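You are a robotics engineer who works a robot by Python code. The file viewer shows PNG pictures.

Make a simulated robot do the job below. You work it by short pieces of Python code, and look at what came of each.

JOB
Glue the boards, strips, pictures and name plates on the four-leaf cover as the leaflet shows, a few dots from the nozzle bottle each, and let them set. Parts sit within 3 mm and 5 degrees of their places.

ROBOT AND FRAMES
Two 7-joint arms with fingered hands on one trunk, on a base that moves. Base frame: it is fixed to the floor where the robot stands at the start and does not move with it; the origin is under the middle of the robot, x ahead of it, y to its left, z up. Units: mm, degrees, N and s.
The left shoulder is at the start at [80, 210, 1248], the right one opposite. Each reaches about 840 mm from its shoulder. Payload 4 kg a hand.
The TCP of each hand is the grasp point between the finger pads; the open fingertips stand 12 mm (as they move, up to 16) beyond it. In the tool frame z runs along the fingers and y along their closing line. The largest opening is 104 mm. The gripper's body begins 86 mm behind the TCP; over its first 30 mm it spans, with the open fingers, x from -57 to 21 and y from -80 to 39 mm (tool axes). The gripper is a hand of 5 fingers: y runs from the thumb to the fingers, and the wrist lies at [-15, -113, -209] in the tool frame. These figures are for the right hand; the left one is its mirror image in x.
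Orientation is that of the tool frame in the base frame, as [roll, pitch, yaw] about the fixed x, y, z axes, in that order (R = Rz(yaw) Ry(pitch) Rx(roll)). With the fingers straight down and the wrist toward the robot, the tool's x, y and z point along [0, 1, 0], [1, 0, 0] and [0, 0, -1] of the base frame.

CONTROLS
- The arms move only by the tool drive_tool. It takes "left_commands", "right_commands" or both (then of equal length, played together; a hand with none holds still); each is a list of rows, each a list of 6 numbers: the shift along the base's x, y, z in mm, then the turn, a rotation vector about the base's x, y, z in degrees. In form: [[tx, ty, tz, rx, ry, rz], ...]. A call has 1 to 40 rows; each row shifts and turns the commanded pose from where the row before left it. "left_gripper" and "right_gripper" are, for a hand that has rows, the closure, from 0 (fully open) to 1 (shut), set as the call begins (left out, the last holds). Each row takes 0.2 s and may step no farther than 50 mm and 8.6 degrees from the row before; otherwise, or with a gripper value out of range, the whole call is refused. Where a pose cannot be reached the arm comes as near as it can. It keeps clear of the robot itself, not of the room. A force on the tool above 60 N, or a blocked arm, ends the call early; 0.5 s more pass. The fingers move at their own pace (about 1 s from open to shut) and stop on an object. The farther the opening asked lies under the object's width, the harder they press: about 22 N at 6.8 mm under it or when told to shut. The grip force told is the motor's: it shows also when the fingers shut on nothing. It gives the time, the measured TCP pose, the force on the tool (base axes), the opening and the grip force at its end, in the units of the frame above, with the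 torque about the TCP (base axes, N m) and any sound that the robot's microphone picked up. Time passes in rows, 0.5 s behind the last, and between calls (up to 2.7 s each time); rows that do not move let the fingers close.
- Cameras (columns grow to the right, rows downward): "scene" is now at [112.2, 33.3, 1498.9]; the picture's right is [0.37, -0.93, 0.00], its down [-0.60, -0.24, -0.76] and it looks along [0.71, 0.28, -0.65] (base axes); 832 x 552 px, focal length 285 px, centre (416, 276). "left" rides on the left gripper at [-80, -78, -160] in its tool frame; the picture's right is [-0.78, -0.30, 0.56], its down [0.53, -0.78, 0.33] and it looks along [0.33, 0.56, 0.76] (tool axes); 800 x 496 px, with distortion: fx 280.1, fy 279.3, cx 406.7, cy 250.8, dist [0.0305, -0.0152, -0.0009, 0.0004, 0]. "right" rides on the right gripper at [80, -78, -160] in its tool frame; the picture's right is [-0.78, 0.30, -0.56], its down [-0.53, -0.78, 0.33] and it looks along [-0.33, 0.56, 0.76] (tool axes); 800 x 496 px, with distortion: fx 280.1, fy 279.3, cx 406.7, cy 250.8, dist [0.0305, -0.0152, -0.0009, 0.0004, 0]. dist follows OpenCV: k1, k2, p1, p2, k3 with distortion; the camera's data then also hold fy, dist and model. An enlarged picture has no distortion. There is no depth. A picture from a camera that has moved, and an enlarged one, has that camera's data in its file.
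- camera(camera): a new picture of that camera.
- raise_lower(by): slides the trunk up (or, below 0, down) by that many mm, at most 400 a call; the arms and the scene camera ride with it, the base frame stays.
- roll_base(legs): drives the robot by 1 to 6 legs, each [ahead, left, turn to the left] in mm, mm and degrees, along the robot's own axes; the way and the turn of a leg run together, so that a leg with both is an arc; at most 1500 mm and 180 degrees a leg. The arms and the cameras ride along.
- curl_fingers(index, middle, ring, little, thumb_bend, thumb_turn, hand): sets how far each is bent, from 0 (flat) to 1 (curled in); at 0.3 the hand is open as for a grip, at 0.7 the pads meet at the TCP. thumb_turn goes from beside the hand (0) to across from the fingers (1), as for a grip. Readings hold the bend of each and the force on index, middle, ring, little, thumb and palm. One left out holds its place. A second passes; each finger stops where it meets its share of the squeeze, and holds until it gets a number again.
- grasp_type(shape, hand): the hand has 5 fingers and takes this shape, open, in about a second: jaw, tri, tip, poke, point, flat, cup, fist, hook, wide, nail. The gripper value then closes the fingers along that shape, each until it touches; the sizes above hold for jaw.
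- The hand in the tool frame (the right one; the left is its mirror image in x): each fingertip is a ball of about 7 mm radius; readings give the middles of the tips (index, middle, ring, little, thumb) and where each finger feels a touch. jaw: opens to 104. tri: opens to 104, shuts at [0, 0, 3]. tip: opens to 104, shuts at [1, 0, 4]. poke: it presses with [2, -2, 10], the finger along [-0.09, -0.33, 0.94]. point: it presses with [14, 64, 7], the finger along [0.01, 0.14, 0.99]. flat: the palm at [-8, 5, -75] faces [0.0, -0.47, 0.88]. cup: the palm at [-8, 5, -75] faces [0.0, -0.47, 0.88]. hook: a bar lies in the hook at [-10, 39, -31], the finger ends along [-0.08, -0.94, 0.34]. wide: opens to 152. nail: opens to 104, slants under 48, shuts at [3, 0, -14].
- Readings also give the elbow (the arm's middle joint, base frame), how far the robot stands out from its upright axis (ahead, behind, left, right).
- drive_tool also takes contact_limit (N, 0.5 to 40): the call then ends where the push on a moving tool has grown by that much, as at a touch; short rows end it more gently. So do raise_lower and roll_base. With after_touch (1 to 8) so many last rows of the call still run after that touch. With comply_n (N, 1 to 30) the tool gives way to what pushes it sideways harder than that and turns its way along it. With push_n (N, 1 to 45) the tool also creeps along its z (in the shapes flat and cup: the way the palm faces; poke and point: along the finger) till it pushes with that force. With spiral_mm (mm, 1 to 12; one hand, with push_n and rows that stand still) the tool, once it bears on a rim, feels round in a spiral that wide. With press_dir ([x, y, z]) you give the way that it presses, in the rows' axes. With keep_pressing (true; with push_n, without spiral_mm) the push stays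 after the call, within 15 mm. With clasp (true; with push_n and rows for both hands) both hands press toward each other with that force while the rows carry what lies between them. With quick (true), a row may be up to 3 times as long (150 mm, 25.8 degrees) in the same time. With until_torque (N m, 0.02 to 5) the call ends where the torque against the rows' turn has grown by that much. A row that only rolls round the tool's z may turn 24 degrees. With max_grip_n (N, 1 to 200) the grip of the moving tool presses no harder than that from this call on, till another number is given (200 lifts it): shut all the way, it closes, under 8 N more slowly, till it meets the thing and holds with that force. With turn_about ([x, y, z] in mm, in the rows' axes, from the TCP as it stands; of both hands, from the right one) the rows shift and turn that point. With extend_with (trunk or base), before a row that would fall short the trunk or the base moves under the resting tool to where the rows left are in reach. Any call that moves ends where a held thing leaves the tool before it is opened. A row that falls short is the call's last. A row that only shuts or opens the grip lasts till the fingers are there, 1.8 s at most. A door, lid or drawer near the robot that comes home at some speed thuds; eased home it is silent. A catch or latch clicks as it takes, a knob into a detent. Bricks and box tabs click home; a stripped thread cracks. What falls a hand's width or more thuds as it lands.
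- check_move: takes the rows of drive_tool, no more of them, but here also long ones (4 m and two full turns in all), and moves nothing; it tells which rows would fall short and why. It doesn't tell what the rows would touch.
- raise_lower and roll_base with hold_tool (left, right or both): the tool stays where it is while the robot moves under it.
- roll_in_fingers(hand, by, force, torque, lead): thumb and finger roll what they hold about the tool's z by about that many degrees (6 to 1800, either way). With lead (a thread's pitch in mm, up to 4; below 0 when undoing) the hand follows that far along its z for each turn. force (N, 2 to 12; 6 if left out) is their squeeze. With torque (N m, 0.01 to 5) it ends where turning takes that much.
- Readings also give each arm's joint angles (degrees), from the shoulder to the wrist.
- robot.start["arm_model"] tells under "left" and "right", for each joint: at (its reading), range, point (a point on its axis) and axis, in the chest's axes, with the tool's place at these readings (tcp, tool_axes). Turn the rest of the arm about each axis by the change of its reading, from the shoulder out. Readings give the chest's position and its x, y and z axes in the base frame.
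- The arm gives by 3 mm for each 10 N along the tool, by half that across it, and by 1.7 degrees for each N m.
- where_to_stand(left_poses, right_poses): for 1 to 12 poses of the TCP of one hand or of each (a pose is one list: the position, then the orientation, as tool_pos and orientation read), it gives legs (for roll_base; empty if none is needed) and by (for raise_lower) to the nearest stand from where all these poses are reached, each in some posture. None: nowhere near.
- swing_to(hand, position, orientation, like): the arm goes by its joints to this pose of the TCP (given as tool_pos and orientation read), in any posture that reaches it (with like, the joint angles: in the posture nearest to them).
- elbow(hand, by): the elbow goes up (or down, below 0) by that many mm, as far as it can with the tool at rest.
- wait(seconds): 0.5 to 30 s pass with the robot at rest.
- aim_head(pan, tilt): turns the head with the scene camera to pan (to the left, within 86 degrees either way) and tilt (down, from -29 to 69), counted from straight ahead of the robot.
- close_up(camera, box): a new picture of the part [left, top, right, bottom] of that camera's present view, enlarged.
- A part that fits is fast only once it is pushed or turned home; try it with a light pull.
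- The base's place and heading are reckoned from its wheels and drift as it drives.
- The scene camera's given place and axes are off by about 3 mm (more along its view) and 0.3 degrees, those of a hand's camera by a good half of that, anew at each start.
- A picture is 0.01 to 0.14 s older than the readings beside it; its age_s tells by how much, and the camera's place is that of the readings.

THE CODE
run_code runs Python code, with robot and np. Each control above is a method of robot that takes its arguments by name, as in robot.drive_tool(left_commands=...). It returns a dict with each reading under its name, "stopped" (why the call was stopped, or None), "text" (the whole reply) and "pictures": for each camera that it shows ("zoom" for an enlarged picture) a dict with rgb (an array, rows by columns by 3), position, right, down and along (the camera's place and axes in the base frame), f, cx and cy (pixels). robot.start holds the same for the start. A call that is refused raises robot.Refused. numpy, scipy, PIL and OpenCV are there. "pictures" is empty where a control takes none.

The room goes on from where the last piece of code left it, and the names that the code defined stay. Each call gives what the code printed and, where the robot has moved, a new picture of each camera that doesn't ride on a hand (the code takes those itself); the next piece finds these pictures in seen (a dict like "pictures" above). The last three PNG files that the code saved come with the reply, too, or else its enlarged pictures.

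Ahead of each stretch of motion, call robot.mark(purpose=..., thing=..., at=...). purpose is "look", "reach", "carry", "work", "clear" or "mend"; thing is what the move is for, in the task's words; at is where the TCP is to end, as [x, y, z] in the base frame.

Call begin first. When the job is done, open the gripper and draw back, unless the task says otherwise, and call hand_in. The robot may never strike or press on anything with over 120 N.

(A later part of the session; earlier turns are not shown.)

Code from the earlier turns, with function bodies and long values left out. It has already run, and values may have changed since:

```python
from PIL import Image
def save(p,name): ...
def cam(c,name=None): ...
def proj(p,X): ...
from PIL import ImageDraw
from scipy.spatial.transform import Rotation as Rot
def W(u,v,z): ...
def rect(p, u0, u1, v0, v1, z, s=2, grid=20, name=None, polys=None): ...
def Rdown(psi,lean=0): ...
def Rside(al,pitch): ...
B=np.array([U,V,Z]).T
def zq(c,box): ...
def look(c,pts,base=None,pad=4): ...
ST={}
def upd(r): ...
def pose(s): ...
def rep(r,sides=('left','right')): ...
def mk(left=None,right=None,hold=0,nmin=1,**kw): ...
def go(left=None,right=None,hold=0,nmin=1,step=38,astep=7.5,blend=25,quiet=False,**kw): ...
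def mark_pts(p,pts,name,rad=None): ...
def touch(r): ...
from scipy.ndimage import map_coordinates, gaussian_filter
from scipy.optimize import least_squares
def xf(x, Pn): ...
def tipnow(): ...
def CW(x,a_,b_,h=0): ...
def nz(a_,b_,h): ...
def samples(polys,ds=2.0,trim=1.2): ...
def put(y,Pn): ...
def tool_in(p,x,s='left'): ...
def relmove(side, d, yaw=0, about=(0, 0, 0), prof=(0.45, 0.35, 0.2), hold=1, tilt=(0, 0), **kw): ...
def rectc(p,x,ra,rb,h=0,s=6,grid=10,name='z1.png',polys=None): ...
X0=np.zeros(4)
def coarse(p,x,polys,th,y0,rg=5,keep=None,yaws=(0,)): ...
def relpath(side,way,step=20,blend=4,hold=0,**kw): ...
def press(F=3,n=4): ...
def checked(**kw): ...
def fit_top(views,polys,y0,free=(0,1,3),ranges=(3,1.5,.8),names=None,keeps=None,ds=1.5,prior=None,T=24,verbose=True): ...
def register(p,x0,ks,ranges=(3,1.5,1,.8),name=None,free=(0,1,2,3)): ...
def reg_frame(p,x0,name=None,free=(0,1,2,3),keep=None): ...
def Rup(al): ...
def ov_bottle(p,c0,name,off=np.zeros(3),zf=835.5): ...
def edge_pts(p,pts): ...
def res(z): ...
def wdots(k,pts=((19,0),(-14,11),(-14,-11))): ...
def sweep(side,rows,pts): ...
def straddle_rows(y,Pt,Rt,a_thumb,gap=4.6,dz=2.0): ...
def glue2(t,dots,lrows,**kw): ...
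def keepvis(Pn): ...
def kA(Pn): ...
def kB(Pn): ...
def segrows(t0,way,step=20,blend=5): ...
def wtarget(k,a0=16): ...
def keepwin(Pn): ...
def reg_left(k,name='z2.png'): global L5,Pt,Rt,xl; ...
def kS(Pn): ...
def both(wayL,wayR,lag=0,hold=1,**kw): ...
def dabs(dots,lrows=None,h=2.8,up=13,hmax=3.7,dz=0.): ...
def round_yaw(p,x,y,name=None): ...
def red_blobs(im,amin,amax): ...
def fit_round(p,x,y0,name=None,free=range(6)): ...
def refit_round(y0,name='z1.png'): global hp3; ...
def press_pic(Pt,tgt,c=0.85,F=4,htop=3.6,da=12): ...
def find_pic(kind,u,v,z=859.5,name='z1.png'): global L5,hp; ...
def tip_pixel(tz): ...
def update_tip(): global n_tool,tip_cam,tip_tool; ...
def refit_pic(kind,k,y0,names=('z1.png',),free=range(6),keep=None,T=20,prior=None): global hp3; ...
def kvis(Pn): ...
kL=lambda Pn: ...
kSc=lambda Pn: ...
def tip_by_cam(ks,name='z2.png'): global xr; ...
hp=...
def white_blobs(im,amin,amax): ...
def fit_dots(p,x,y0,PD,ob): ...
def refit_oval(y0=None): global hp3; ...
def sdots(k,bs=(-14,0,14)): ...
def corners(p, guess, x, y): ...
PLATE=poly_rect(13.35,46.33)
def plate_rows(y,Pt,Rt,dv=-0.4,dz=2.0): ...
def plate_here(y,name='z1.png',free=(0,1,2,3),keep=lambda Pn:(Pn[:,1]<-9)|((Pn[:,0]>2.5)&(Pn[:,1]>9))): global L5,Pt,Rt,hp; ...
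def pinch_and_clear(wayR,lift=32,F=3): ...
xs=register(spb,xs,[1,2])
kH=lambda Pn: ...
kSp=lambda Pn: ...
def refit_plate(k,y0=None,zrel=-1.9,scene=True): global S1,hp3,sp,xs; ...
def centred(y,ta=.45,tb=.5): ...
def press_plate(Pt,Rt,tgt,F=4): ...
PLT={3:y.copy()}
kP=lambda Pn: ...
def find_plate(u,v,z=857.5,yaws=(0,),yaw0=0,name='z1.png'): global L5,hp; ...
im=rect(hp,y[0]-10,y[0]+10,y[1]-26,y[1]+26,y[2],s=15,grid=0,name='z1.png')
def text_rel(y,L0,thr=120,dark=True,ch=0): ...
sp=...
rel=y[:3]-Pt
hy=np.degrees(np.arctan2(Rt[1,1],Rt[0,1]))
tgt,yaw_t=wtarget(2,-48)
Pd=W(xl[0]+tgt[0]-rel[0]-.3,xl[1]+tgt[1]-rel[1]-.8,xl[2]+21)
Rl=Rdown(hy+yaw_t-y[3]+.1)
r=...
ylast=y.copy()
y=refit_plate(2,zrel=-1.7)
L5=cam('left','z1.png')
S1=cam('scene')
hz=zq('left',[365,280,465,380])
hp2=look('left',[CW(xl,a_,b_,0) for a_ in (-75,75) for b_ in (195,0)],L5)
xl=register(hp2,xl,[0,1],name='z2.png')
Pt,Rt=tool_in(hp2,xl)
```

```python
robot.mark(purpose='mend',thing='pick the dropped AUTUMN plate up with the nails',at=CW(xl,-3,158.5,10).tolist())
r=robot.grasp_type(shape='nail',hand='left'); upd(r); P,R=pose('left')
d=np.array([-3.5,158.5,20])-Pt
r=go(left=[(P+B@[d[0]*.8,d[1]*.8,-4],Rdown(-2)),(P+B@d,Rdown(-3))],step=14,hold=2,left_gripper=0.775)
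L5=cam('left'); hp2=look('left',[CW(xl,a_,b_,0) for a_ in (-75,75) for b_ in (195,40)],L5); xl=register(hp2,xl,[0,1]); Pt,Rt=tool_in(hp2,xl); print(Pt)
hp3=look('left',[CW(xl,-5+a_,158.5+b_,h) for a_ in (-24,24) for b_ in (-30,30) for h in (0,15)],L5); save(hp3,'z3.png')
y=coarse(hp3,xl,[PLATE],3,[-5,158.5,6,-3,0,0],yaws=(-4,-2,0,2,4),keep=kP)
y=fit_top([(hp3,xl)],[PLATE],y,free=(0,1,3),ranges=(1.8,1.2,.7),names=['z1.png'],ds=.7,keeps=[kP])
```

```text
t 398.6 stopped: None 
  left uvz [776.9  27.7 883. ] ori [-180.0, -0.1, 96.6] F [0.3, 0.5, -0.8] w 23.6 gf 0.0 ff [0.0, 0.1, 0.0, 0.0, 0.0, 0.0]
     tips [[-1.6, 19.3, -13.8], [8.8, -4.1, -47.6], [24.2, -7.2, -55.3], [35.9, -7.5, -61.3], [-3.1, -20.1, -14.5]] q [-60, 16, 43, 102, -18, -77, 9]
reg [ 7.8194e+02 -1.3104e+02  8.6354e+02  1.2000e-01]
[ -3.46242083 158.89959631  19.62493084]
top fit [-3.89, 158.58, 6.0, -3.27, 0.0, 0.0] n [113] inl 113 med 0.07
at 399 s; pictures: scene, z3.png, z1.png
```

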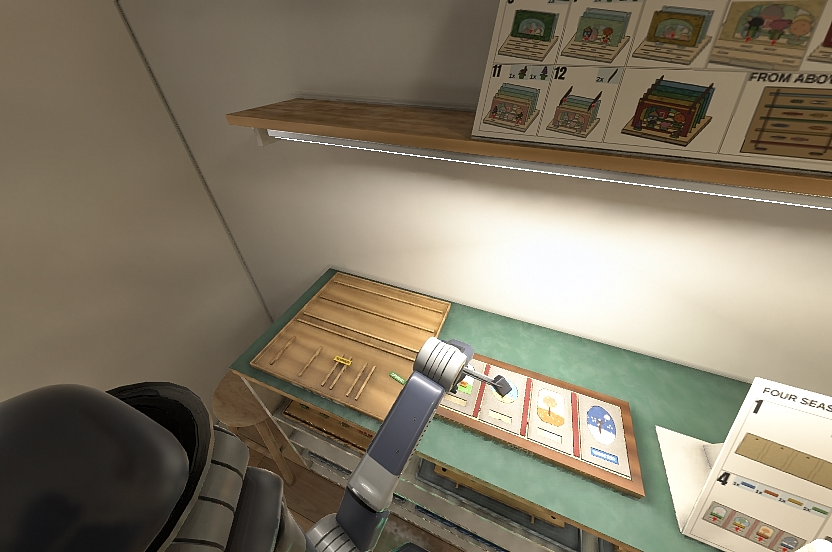

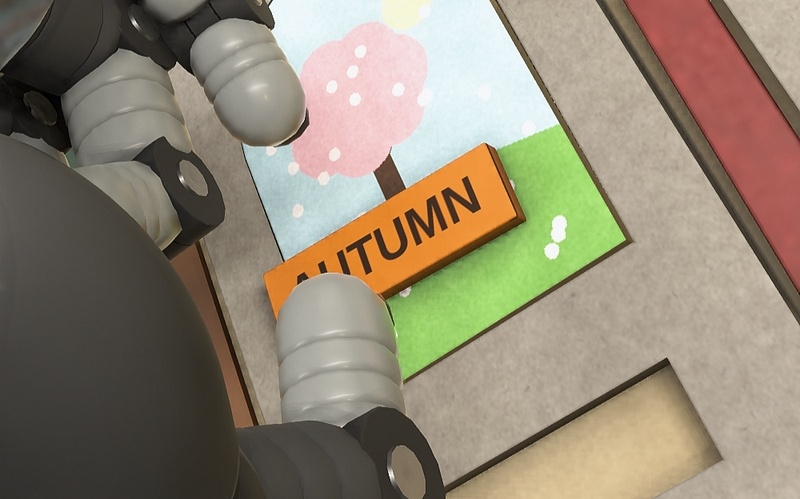

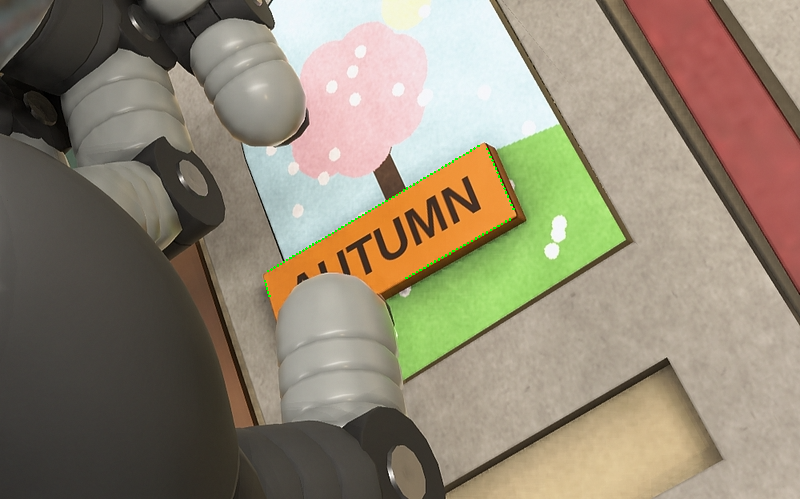

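```python
r=relmove('left',[0,1.1,-19.6],prof=(.35,.35,.2,.1),hold=0); print(r['left_wrist_force'])
r=press(3,5); touch(r); print(r['left_fingertips'])
L5=cam('left'); hp2=look('left',[CW(xl,a_,b_,0) for a_ in (-75,75) for b_ in (195,40)],L5); xl=register(hp2,xl,[0,1]); Pt,Rt=tool_in(hp2,xl); print(Pt)
hp3=look('left',[CW(xl,-5+a_,158.5+b_,h) for a_ in (-24,24) for b_ in (-30,30) for h in (0,15)],L5); save(hp3,'z3.png')
```

```text
[0.4, -0.1, 0.4]
press [776.8  29.1 858.3] [1.0, 0.2, 2.4] [1.6, 0.0, 0.0, 0.0, 0.7, 0.0] None t 401.1
['left_touch: [[-6.2, 14.1, -6.6], -, -, -, [-2.9, -20.0, -6.8]]', 'right_touch: [[8.1, 18.0, 2.6], [-8.7, 17.9, 3.2], -, -, [-0.3, -18.2, 1.8]]']
[[-2.7, 19.4, -13.5], [8.8, -4.1, -47.6], [24.2, -7.2, -55.3], [35.9, -7.5, -61.3], [-3.1, -20.1, -14.5]]
reg [ 7.8249e+02 -1.3048e+02  8.6308e+02  6.0000e-02]
[ -3.22812503 160.47989893  -5.26783472]
at 401 s; pictures: scene, z3.png
```

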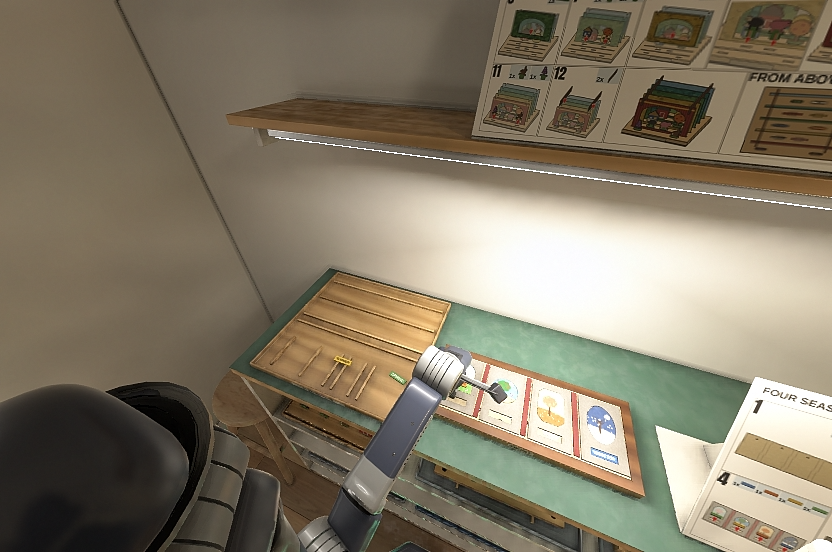

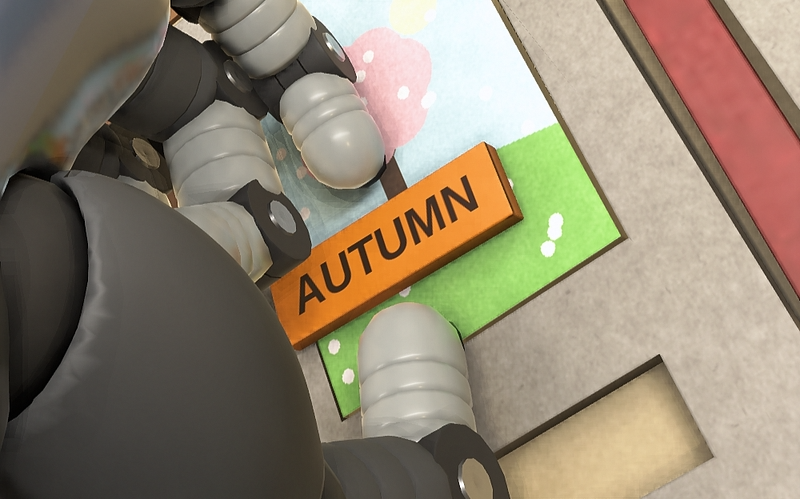

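```python
r=robot.drive_tool(left_commands=[[0]*6],left_gripper=1.0,max_grip_n=5,push_n=3); rep(r,['left']); touch(r)
L5=cam('left'); hp3=look('left',[CW(xl,-5+a_,158.5+b_,h) for a_ in (-24,24) for b_ in (-30,30) for h in (0,15)],L5); save(hp3,'z2.png')
```

```text
t 401.8 stopped: None 
  left uvz [777.1  29.1 858.2] ori [179.9, -0.1, 96.6] F [1.2, 0.2, 2.3] w 14.1 gf 0.1 ff [1.6, 0.0, 0.1, 0.0, 1.0, 0.1]
     tips [[-4.6, 12.1, -13.9], [8.8, -4.1, -47.6], [24.2, -7.2, -55.3], [35.9, -7.5, -61.3], [-2.6, -13.8, -15.0]] q [-60, 13, 43, 99, -17, -72, 12]
['left_touch: [[-7.5, 6.2, -7.5], -, -, -, [-2.6, -13.4, -8.0]]', 'right_touch: [[8.0, 17.6, 2.6], [-9.0, 17.3, 2.6], -, -, [-0.2, -19.7, 2.3]]']
at 402 s; pictures: scene, z2.png
```

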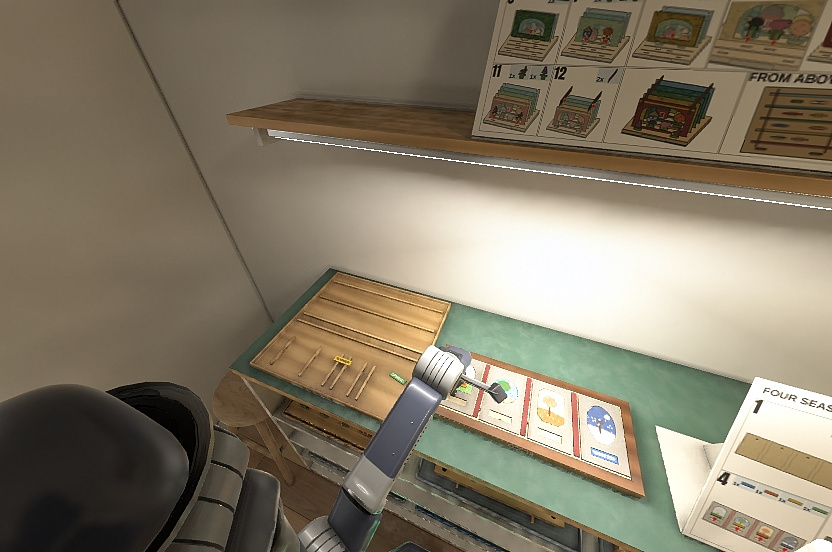

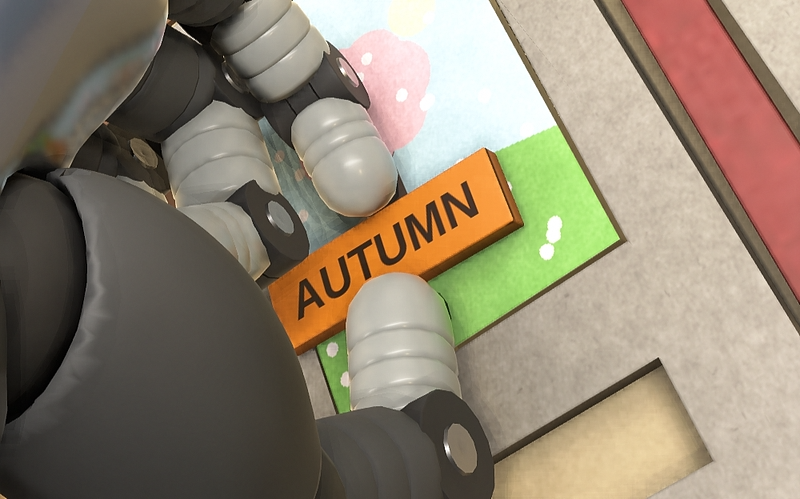

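```python
r=robot.drive_tool(left_commands=[[0]*6]*3,push_n=3); rep(r,['left']); touch(r)
L5=cam('left'); hp3=look('left',[CW(xl,-5+a_,158.5+b_,h) for a_ in (-24,24) for b_ in (-30,30) for h in (0,15)],L5); save(hp3,'z2.png')
```

```text
t 402.9 stopped: None 
  left uvz [776.7  29.1 858.5] ori [179.9, -0.1, 96.7] F [1.1, 0.7, 4.6] w 9.9 gf 5.2 ff [6.2, 0.0, 0.0, 0.1, 3.9, 0.0]
     tips [[-3.6, 10.3, -14.6], [7.4, -3.5, -54.1], [24.8, -6.6, -62.1], [36.7, -6.8, -67.5], [-2.6, -13.8, -15.0]] q [-60, 13, 43, 99, -17, -72, 12]
['left_touch: [[-1.2, 7.0, -9.2], -, -, -, [-2.1, -8.2, -9.7]]', 'right_touch: [[7.1, 17.4, 2.5], [-8.8, 17.8, 2.4], -, -, [-0.7, -18.9, 2.3]]']
at 403 s; pictures: scene, z2.png
```

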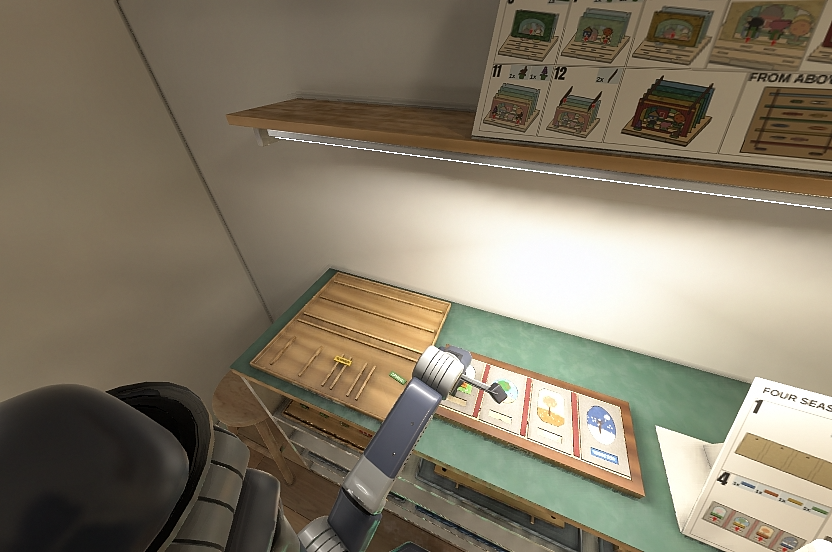

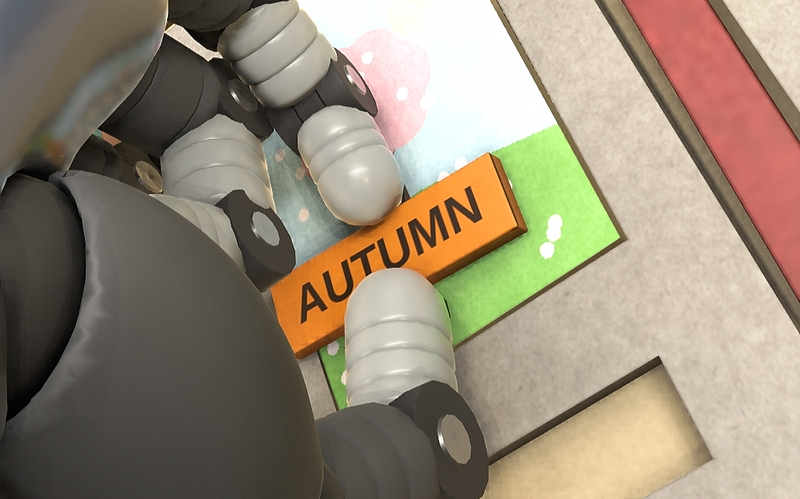

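```python
hp2=look('left',[CW(xl,a_,b_,0) for a_ in (-75,75) for b_ in (195,40)],L5); xl=register(hp2,xl,[0,1]); Pt,Rt=tool_in(hp2,xl)
kN=lambda Pn:(Pn[:,1]<-10)|((Pn[:,0]<-2)&(Pn[:,1]>13))
y=coarse(hp3,xl,[PLATE],3,[-5.5,158.5,6,-3,0,0],yaws=(-2,0,2),keep=kN,rg=3)
y=fit_top([(hp3,xl)],[PLATE],y,free=(0,1,2,3),ranges=(1.5,1.0,.7),names=['z1.png'],ds=.7,keeps=[kN]); rel=y[:3]-Pt; print(rel)
P,R=pose('left'); dyaw=yaw_t-y[3]; Rl=Rot.from_euler('z',dyaw,degrees=True).as_matrix()@R
relr=Rot.from_euler('z',dyaw,degrees=True).apply(rel); d=np.array([tgt[0],tgt[1]-.5,0])-[relr[0],relr[1],0]-[Pt[0],Pt[1],0]
robot.mark(purpose='carry',thing='AUTUMN plate into its slot',at=(P+B@d).tolist())
c=mk(left=[(P+[0,0,4],R),(P+B@[d[0]*.1,d[1]*.3,5],R),(P+B@[d[0]*.8,d[1]*.85,4],Rl),(P+B@[d[0],d[1],-1.5],Rl)],step=36,hold=1)['left_commands']
rows=[[0,0,8,0,0,0]]+c; print(len(rows),robot.check_move(left_commands=rows)['text'].split('\n')[0])
r=robot.drive_tool(left_commands=rows); rep(r,['left']); touch(r)
def refit_nail(k,y0=None,zfree=True):
    global hp3,sp,S1
    reg_left(k,None); print('  TCP',Pt.round(1))
    hp3=look('left',[CW(xl,tgt[0]+a_,tgt[1]+b_,h) for a_ in (-20,20) for b_ in (-30,30) for h in (0,16)],L5); save(hp3,'z3.png')
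    if y0 is None: y0=[*(Pt+rel),yaw_t,0,0]
    y=coarse(hp3,xl,[PLATE],3,y0,rg=2,keep=kN,yaws=(-3,-1.5,0,1.5,3))
    y=fit_top([(hp3,xl)],[PLATE],y,free=range(6),ranges=(1.3,.9,.7),ds=.7,keeps=[kN],prior=[0,0,.25,0,.03,0.03],names=['z1.png'])
    S1=cam('scene'); sp=look('scene',[CW(xs,tgt[0]+a_,tgt[1]+b_,h) for a_ in (-20,20) for b_ in (-30,40) for h in (0,20)],S1); save(sp,'z2.png')
    print('  off',(y[:2]-tgt).round(2),'yaw',round(y[3]-yaw_t,2),'rel',(y[:3]-Pt).round(2)); return y
if not r['stopped']: rel=relr; y=refit_nail(2)
```

```text
reg [ 7.8229e+02 -1.3048e+02  8.6311e+02  1.0000e-01]
top fit [-6.37, 157.88, 7.61, -3.83, 0.0, 0.0] n [67] inl 62 med 0.03
[-3.40483305 -2.63964438 12.78519819]
10 every row is in reach
t 405.3 stopped: None 
  left uvz [ 734.7 -179.2  862.3] ori [-180.0, -0.1, 99.7] F [-0.3, 0.4, -1.3] w 8.2 gf 4.7 ff [4.5, 0.1, 0.0, 0.0, 4.5, 0.1]
     tips [[-3.2, 9.8, -14.6], [8.3, -3.1, -57.3], [24.6, -4.6, -63.3], [36.6, -6.0, -69.0], [-1.8, -13.8, -14.8]] q [-75, 32, 32, 76, -42, -76, 43]
['left_touch: [[0.6, 5.4, -7.6], -, -, -, [0.4, -8.3, -8.5]]', 'right_touch: [[7.6, 18.0, 2.8], [-8.2, 16.7, 3.2], -, -, [0.3, -19.0, 2.1]]']
reg [ 7.8126e+02 -1.2986e+02  8.6282e+02  1.8000e-01]
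TCP [-45.82 -47.66  -1.13]
  TCP [-45.8 -47.7  -1.1]
top fit [-46.57, -48.38, 4.06, -2.6, 10.69, -6.86] n [68] inl 66 med 0.0
  off [2.03 2.14] yaw -2.15 rel [-0.75 -0.72  5.19]
at 405 s; pictures: scene, z3.png, z1.png, z2.png
```

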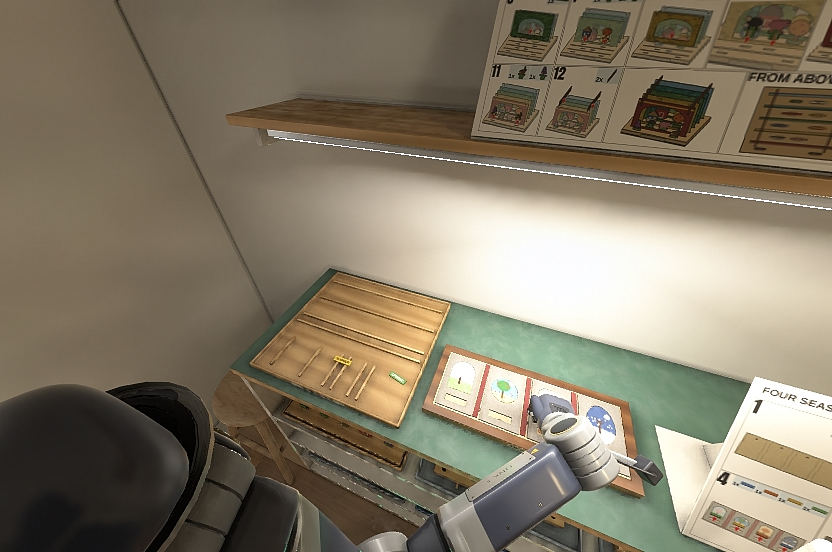

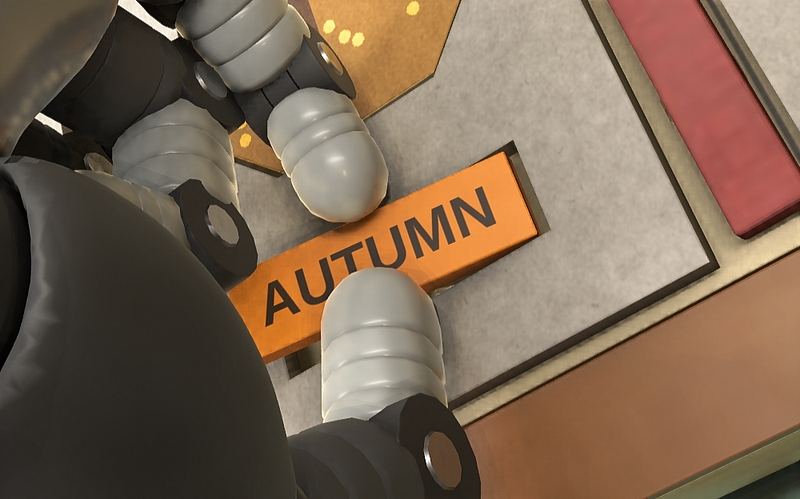

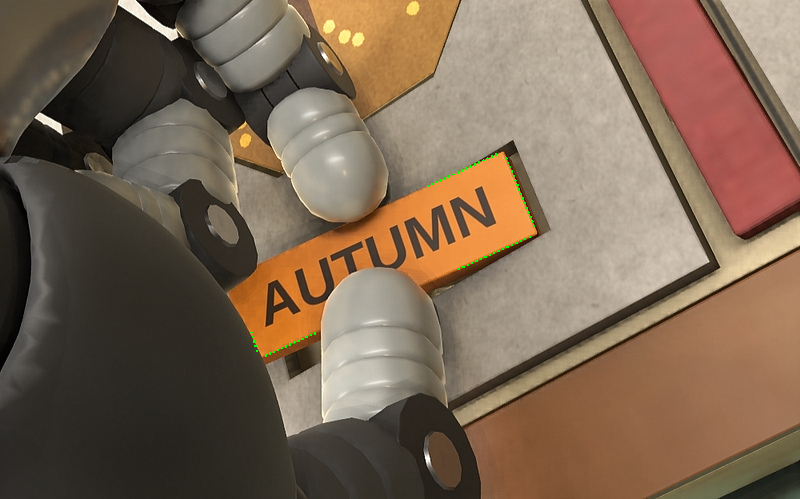

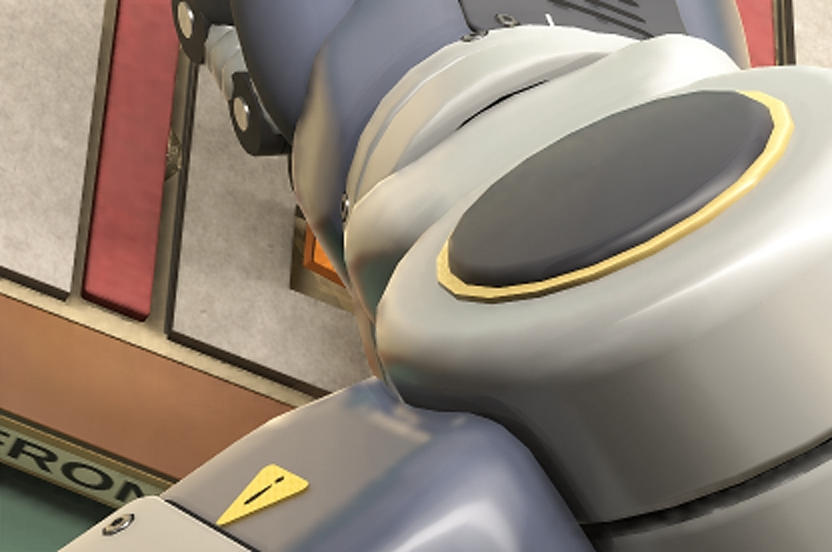

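```python
TAUT=im.copy()
def fit_text(p,x,y0,T,vis,ch=0,edges=None,name=None,prior=(0,0,.05,0,.01,.01),sig=(.5,.25,.12),inv_=False):
    s=15.; Tg=T[...,ch].astype(float); aa=10-(np.arange(300)+.5)/s; bb=26-(np.arange(780)+.5)/s; A,Bb=np.meshgrid(aa,bb,indexing='ij')
    m=(abs(A)<5.2)&(abs(Bb)<21)&vis(A,Bb); m[1::2]=False; m[:,1::2]=False; Pp=np.c_[A[m],Bb[m],np.zeros(m.sum())]; y=np.array(y0,float); y00=y.copy()
    mm=p['f']/((xf(x,y[None,:3])[0]-p['position'])@p['along']); G=np.asarray(p['rgb'])[...,ch].astype(float)
    Xd=np.c_[np.ones(len(Pp)),Pp[:,0]/5,Pp[:,1]/20,(Pp[:,1]/20)**2]
    for sg in sig:
        t=gaussian_filter(Tg,sg*s)[m]; g=gaussian_filter(G,sg*mm*.95); t=(t-t.mean())/t.std(); Xa=np.c_[Xd,t[:,None]*Xd]; Q,_=np.linalg.qr(Xa)
        def res(z):
            q=proj(p,xf(x,put(z,Pp))); v=map_coordinates(g,[q[:,1]-.5,q[:,0]-.5],order=1,mode='nearest'); e=v-Q@(Q.T@v); return np.r_[e/v.std()*30/np.sqrt(len(e)),(z-y00)*np.array(prior)]
        so=least_squares(res,y,x_scale=[1,1,2,2,4,8],diff_step=None); y=so.x
    print('text fit',y.round(2).tolist(),'res',(np.linalg.norm(so.fun[:-6])/30).round(3))
    if name:
        I=Image.fromarray(np.asarray(p['rgb']).astype(np.uint8)); d=ImageDraw.Draw(I); Pn,_=samples([PLATE],.7)
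        for qq in proj(p,xf(x,put(y,Pn))): d.ellipse([qq[0]-.7,qq[1]-.7,qq[0]+.7,qq[1]+.7],fill=(0,255,0))
        I.save(name)
    return y
visN=lambda A,Bb:((Bb<-6)|(Bb>11)|(A>1))
y1=fit_top([(hp3,xl)],[PLATE],[-48.5,-50.3,8.3,-2,10,-4],free=(0,1,3,4,5),ranges=(1.5,1,.7),ds=.7,keeps=[lambda Pn:((Pn[:,1]<-10)|((Pn[:,0]<-6.5)&(Pn[:,1]>14)&(Pn[:,1]<21)))],prior=[0,0,0,0,.01,0.01])
y=fit_text(hp3,xl,y1,TAUT,visN,name='z1.png'); print((y[:2]-tgt).round(2),y[3]-yaw_t,(y[:3]-Pt).round(2))
mark_pts(sp,[CW(xs,*q) for q in put(y,np.array([[-6.6,23.1,0],[-6.6,23.1,-3],[6.6,23.1,0]]))],'z2.png')
```

```text
top fit [-48.59, -49.79, 8.3, -1.34, 13.08, -3.35] n [60] inl 60 med 0.0
text fit [-48.56, -49.83, 8.31, -1.18, 13.5, -1.31] res 0.154
[0.04 0.69] -0.7346284839330783 [-2.74 -2.17  9.45]
at 405 s; pictures: z1.png, z2.png
```

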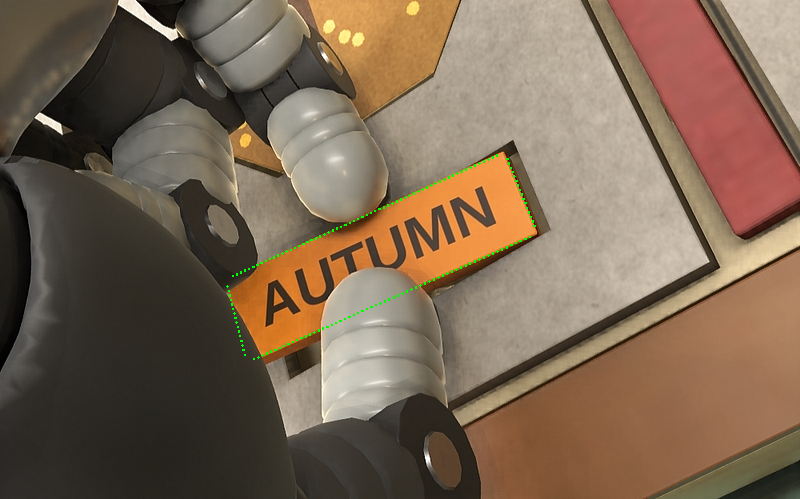

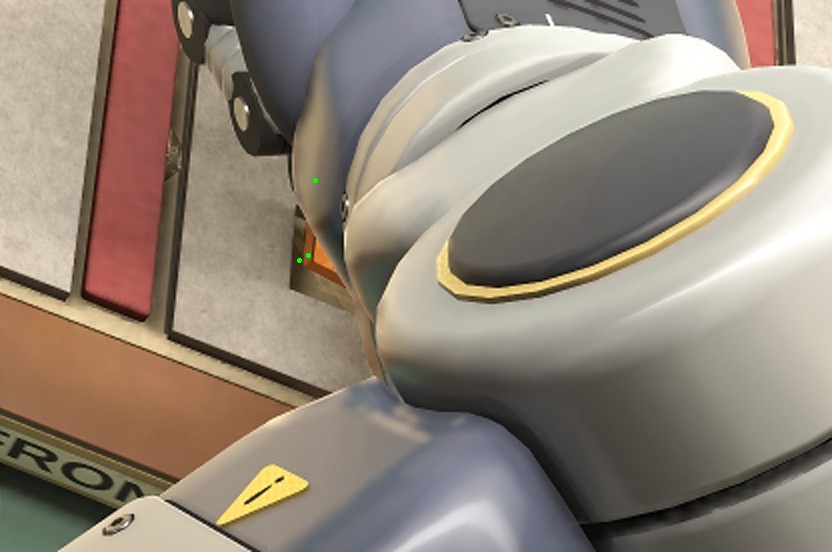

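```python
r=relmove('left',[.3,-.8,-2.3],yaw=.7,about=(-3,-2.5,10),prof=(.55,.45),hold=1); print(r['left_wrist_force'],r['left_finger forces']); touch(r)
def refit_text(k,y0,T,vis,ch=0,prior=(0,0,.05,0,.01,.01)):
    global hp3,sp,S1
    reg_left(k,None)
    hp3=look('left',[CW(xl,tgt[0]+a_,tgt[1]+b_,h) for a_ in (-20,20) for b_ in (-30,30) for h in (0,16)],L5); save(hp3,'z3.png')
    y=fit_text(hp3,xl,y0(Pt) if callable(y0) else y0,T,vis,ch=ch,name='z1.png',prior=prior,sig=(.9,.5,.25,.12))
    S1=cam('scene'); sp=look('scene',[CW(xs,tgt[0]+a_,tgt[1]+b_,h) for a_ in (-20,20) for b_ in (-30,40) for h in (0,20)],S1)
    mark_pts(sp,[CW(xs,*q) for q in put(y,np.array([[-6.6,23.1,0],[-6.6,23.1,-3],[6.6,23.1,0],[-6.6,-23.1,0],[6.6,-23.1,0]]))],'z2.png')
    print('  off',(y[:2]-tgt).round(2),'yaw',round(y[3]-yaw_t,2),'rel',(y[:3]-Pt).round(2)); return y
rel=y[:3]-Pt; yo=y.copy()
y=refit_text(2,lambda Pt:[*(Pt+rel),yo[3]+.7,10,yo[5]],TAUT,visN)
```

```text
[-0.3, 0.1, -0.3] [4.9, 0.0, 0.0, 0.0, 4.8, 0.0]
['left_touch: [[1.0, 4.9, -8.2], -, -, -, [0.5, -8.5, -7.9]]', 'right_touch: [[8.9, 17.9, 3.4], [-8.8, 17.9, 2.3], -, -, [0.4, -19.5, 1.8]]']
reg [ 7.8101e+02 -1.3027e+02  8.6384e+02  2.5000e-01]
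TCP [-46.35 -48.15  -2.65]
text fit [-48.99, -50.24, 6.84, -0.52, 11.67, -1.31] res 0.148
  off [-0.39  0.28] yaw -0.07 rel [-2.63 -2.09  9.49]
at 406 s; pictures: scene, z3.png, z1.png, z2.png
```

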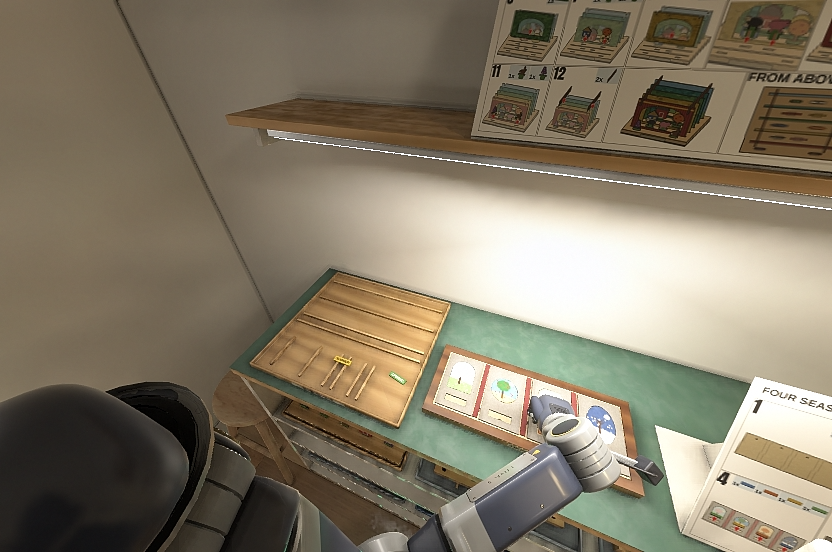

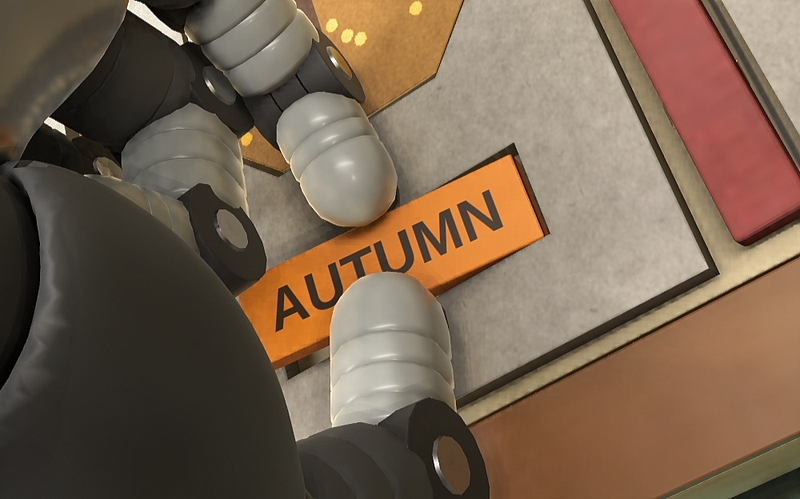

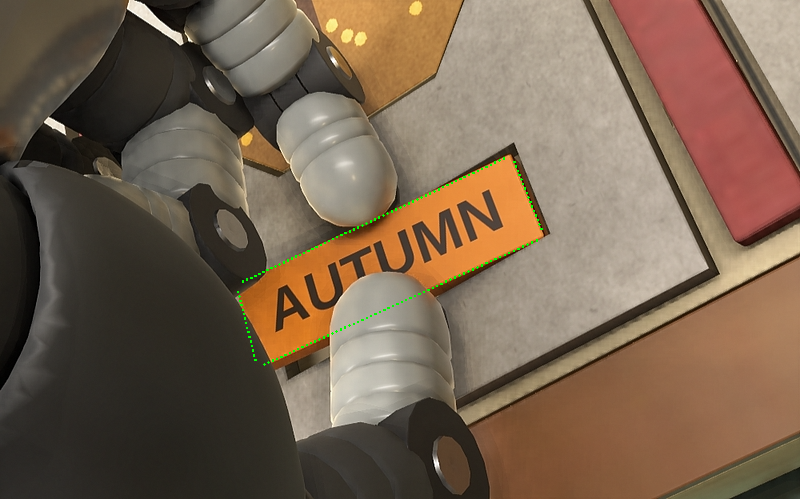

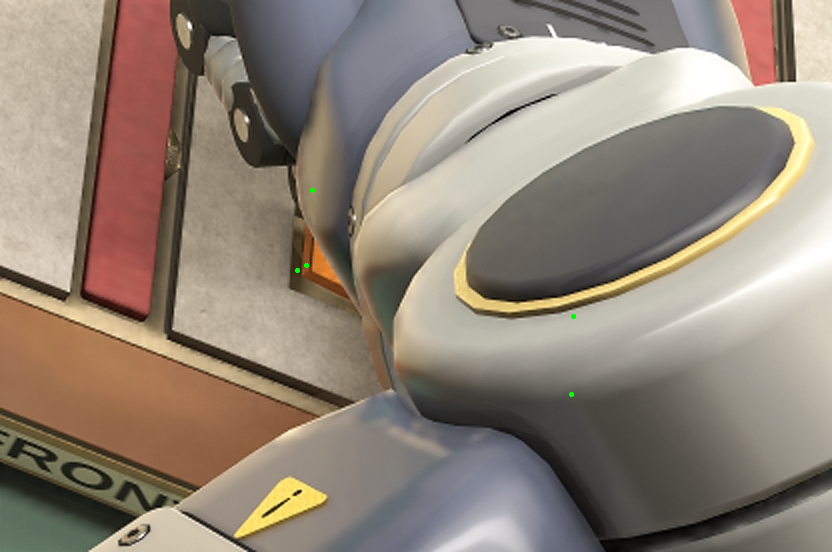

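```python
r=robot.drive_tool(left_commands=[[0]*6]*2,left_gripper=0.79); rep(r,[])
xs=np.array([779.83,-127.31,862.1,0.06])
y=refit_text(2,[*tgt,3.2,yaw_t,0,0],TAUT,visN)
```

```text
t 407.6 stopped: None 
reg [ 7.8101e+02 -1.3023e+02  8.6384e+02  2.4000e-01]
TCP [-46.37 -48.19  -2.86]
text fit [-48.16, -49.5, 2.23, -1.2, 0.16, -0.01] res 0.067
  off [0.44 1.02] yaw -0.75 rel [-1.8  -1.31  5.09]
at 408 s; pictures: scene, z3.png, z1.png, z2.png
```

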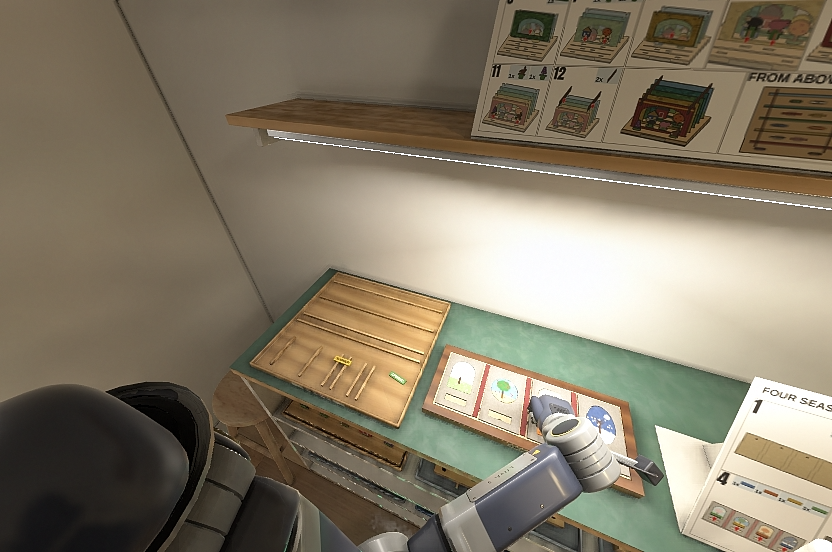

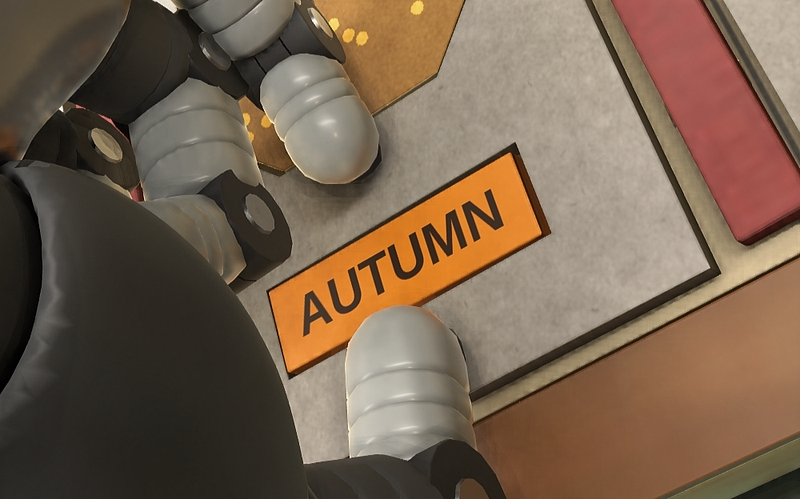

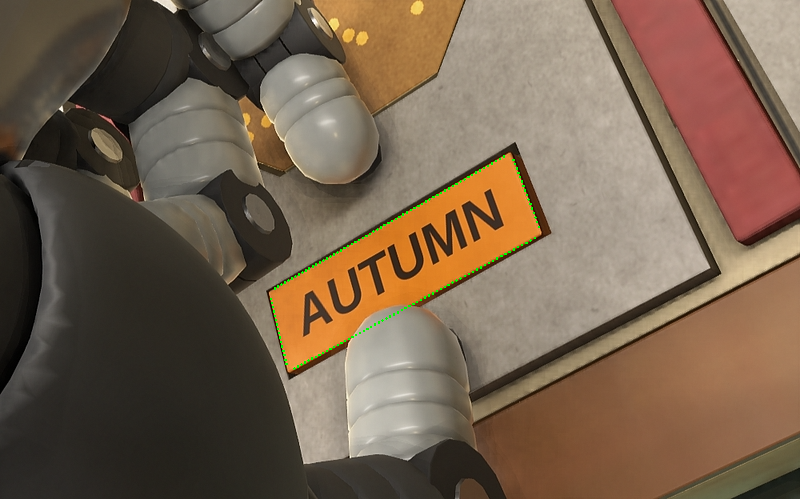

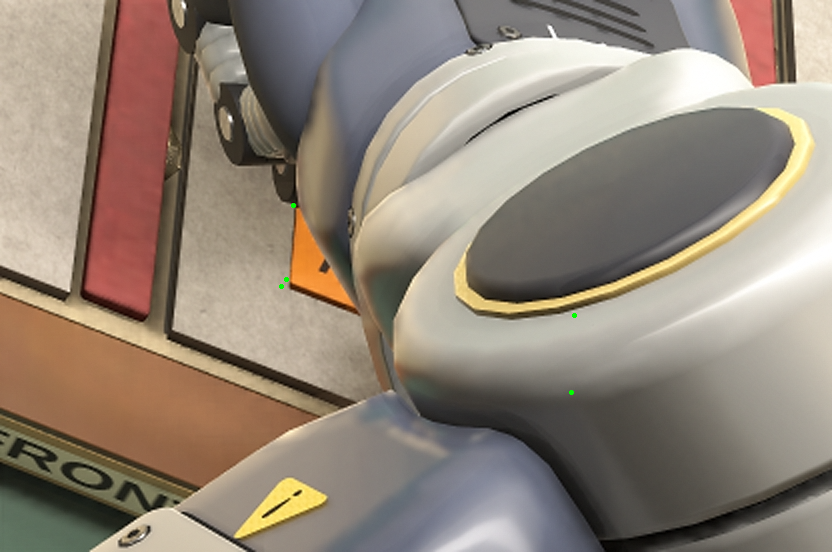

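```python
PLT[2]=y.copy()
def press_plate_nail(Pt,Rt,tgt,F=4):
    ix=Pt+Rt@np.array(ST['left_fingertips'][0]); d=np.array([tgt[0]+2.5-ix[0],tgt[1]+1-ix[1],-3.2-Pt[2]])
    relpath('left',[(d[0]*.25,0,3),(d[0]*.9,d[1],3),d],step=8,blend=3); return press(F,4)
robot.mark(purpose='work',thing='press the AUTUMN plate onto its glue',at=(pose('left')[0]+B@[-18,0,-2]).tolist())
r=press_plate_nail(Pt,Rt,tgt); touch(r)
reg_left(2,None); print(Pt+Rt@np.array(ST['left_fingertips'][0]))
hp3=look('left',[CW(xl,tgt[0]+a_,tgt[1]+b_,h) for a_ in (-30,20) for b_ in (-30,30) for h in (0,20)],L5); save(hp3,'z1.png')
```

```text
press [ 715.9 -180.   857.7] [0.2, 1.2, 2.7] [3.2, 0.0, 0.0, 0.0, 0.0, 0.0] None t 410.0
['left_touch: [[-6.4, 15.3, -6.5], -, -, -, -]', 'right_touch: [[8.1, 17.8, 3.0], [-9.1, 18.1, 2.8], -, -, [0.6, -18.9, 1.8]]']
reg [ 7.8152e+02 -1.3032e+02  8.6301e+02  1.9000e-01]
TCP [-64.34 -48.85  -5.01]
[-45.9086579  -52.85053533   9.50917264]
at 410 s; pictures: scene, z1.png
```

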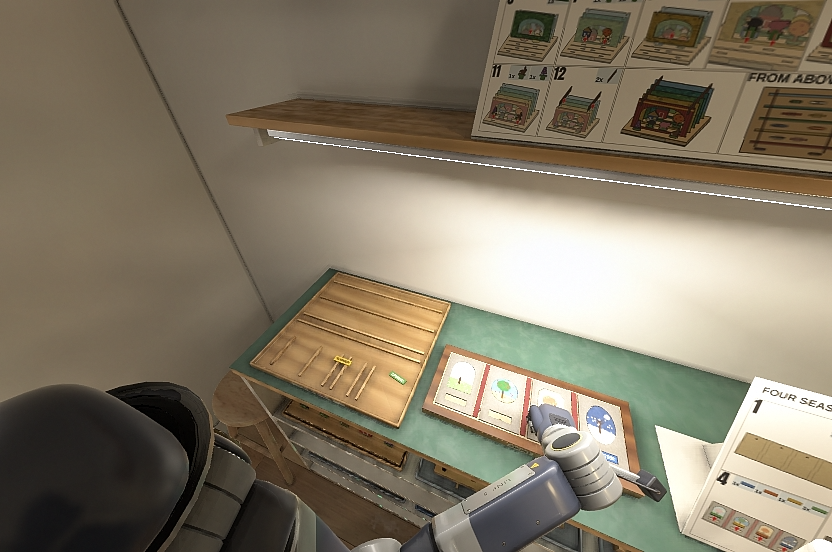

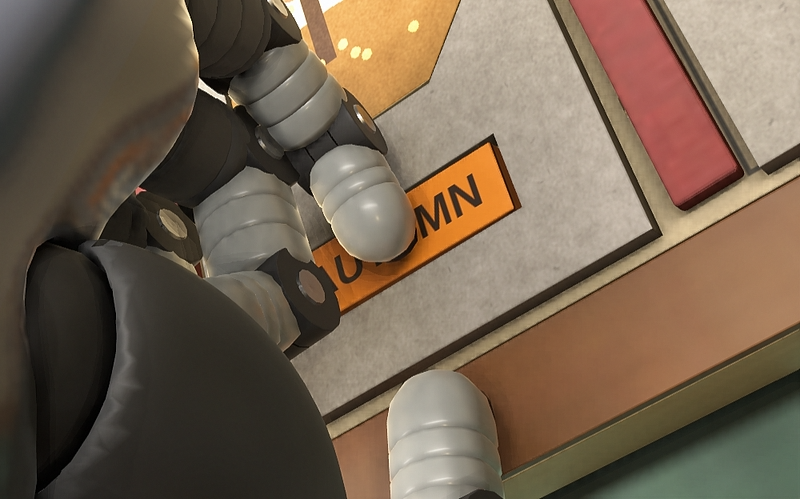

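```python
robot.mark(purpose='reach',thing='SUMMER name plate; nozzle to its slot',at=W(729,317,870).tolist())
P,R=pose('left'); s1=sdots(1); Pg,Rg=nz(*s1[0],16)
wayL=[(P+[0,0,22],R),(W(785,-60,900),Rdown(0)),(W(775,200,898),Rdown(0)),(W(729,317,884),Rdown(0)),(W(729,317,870),Rdown(0))]
wayR=[(W(690,-230,1000),Rside(44,10)),(Pg+[0,0,14],Rg),(Pg,Rg)]
r=both(wayL,wayR,lag=5,left_gripper=0.775)
y,Pt,Rt=find_plate(728.5,317.3)
TSUM=rect(hp,y[0]-10,y[0]+10,y[1]-26,y[1]+26,y[2],s=15,grid=0,name='z3.png'); YSUM=y.copy()
tz2=zq('right',[455,335,515,385]); save(tz2,'z2.png'); print(tip_pixel(tz2),tipnow())
```

```text
t 414.9 stopped: None 
  left uvz [729.9 317.2 868.6] ori [179.9, 0.2, 99.5] F [-0.5, 0.6, -0.1] w 23.0 gf 0.1 ff [0.0, 0.0, 0.0, 0.0, 0.0, 0.0]
     tips [[-2.3, 18.5, -14.0], [9.1, -4.1, -47.9], [25.9, -7.7, -55.3], [36.0, -8.1, -62.2], [-1.6, -19.3, -15.1]] q [-21, 13, 62, 105, 14, -84, -42]
  right uvz [742.4 -85.9 964.4] ori [179.4, -81.7, 68.4] F [-0.3, -0.2, -0.8] w 33.0 gf 4.9 ff [2.2, 2.0, 0.0, 0.0, 4.1, 0.0]
     tips [[7.3, 21.1, 3.3], [-8.6, 21.2, 4.4], [-24.4, -5.6, -63.8], [-36.5, -5.8, -69.2], [0.3, -25.3, 2.6]] q [-28, -24, 7, 110, 2, -2, 86]
top fit [729.4, 317.2, 859.55, 0.09, 0.0, 0.0] n [113] inl 113 med 0.01
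TCP [731.13 317.6  868.44] [1.73 0.4  8.9 ] hand yaw 0.02
[380.350159   212.84362283] [-47.2  36.   16.2]
at 415 s; pictures: scene, z1.png, z3.png, z2.png
```

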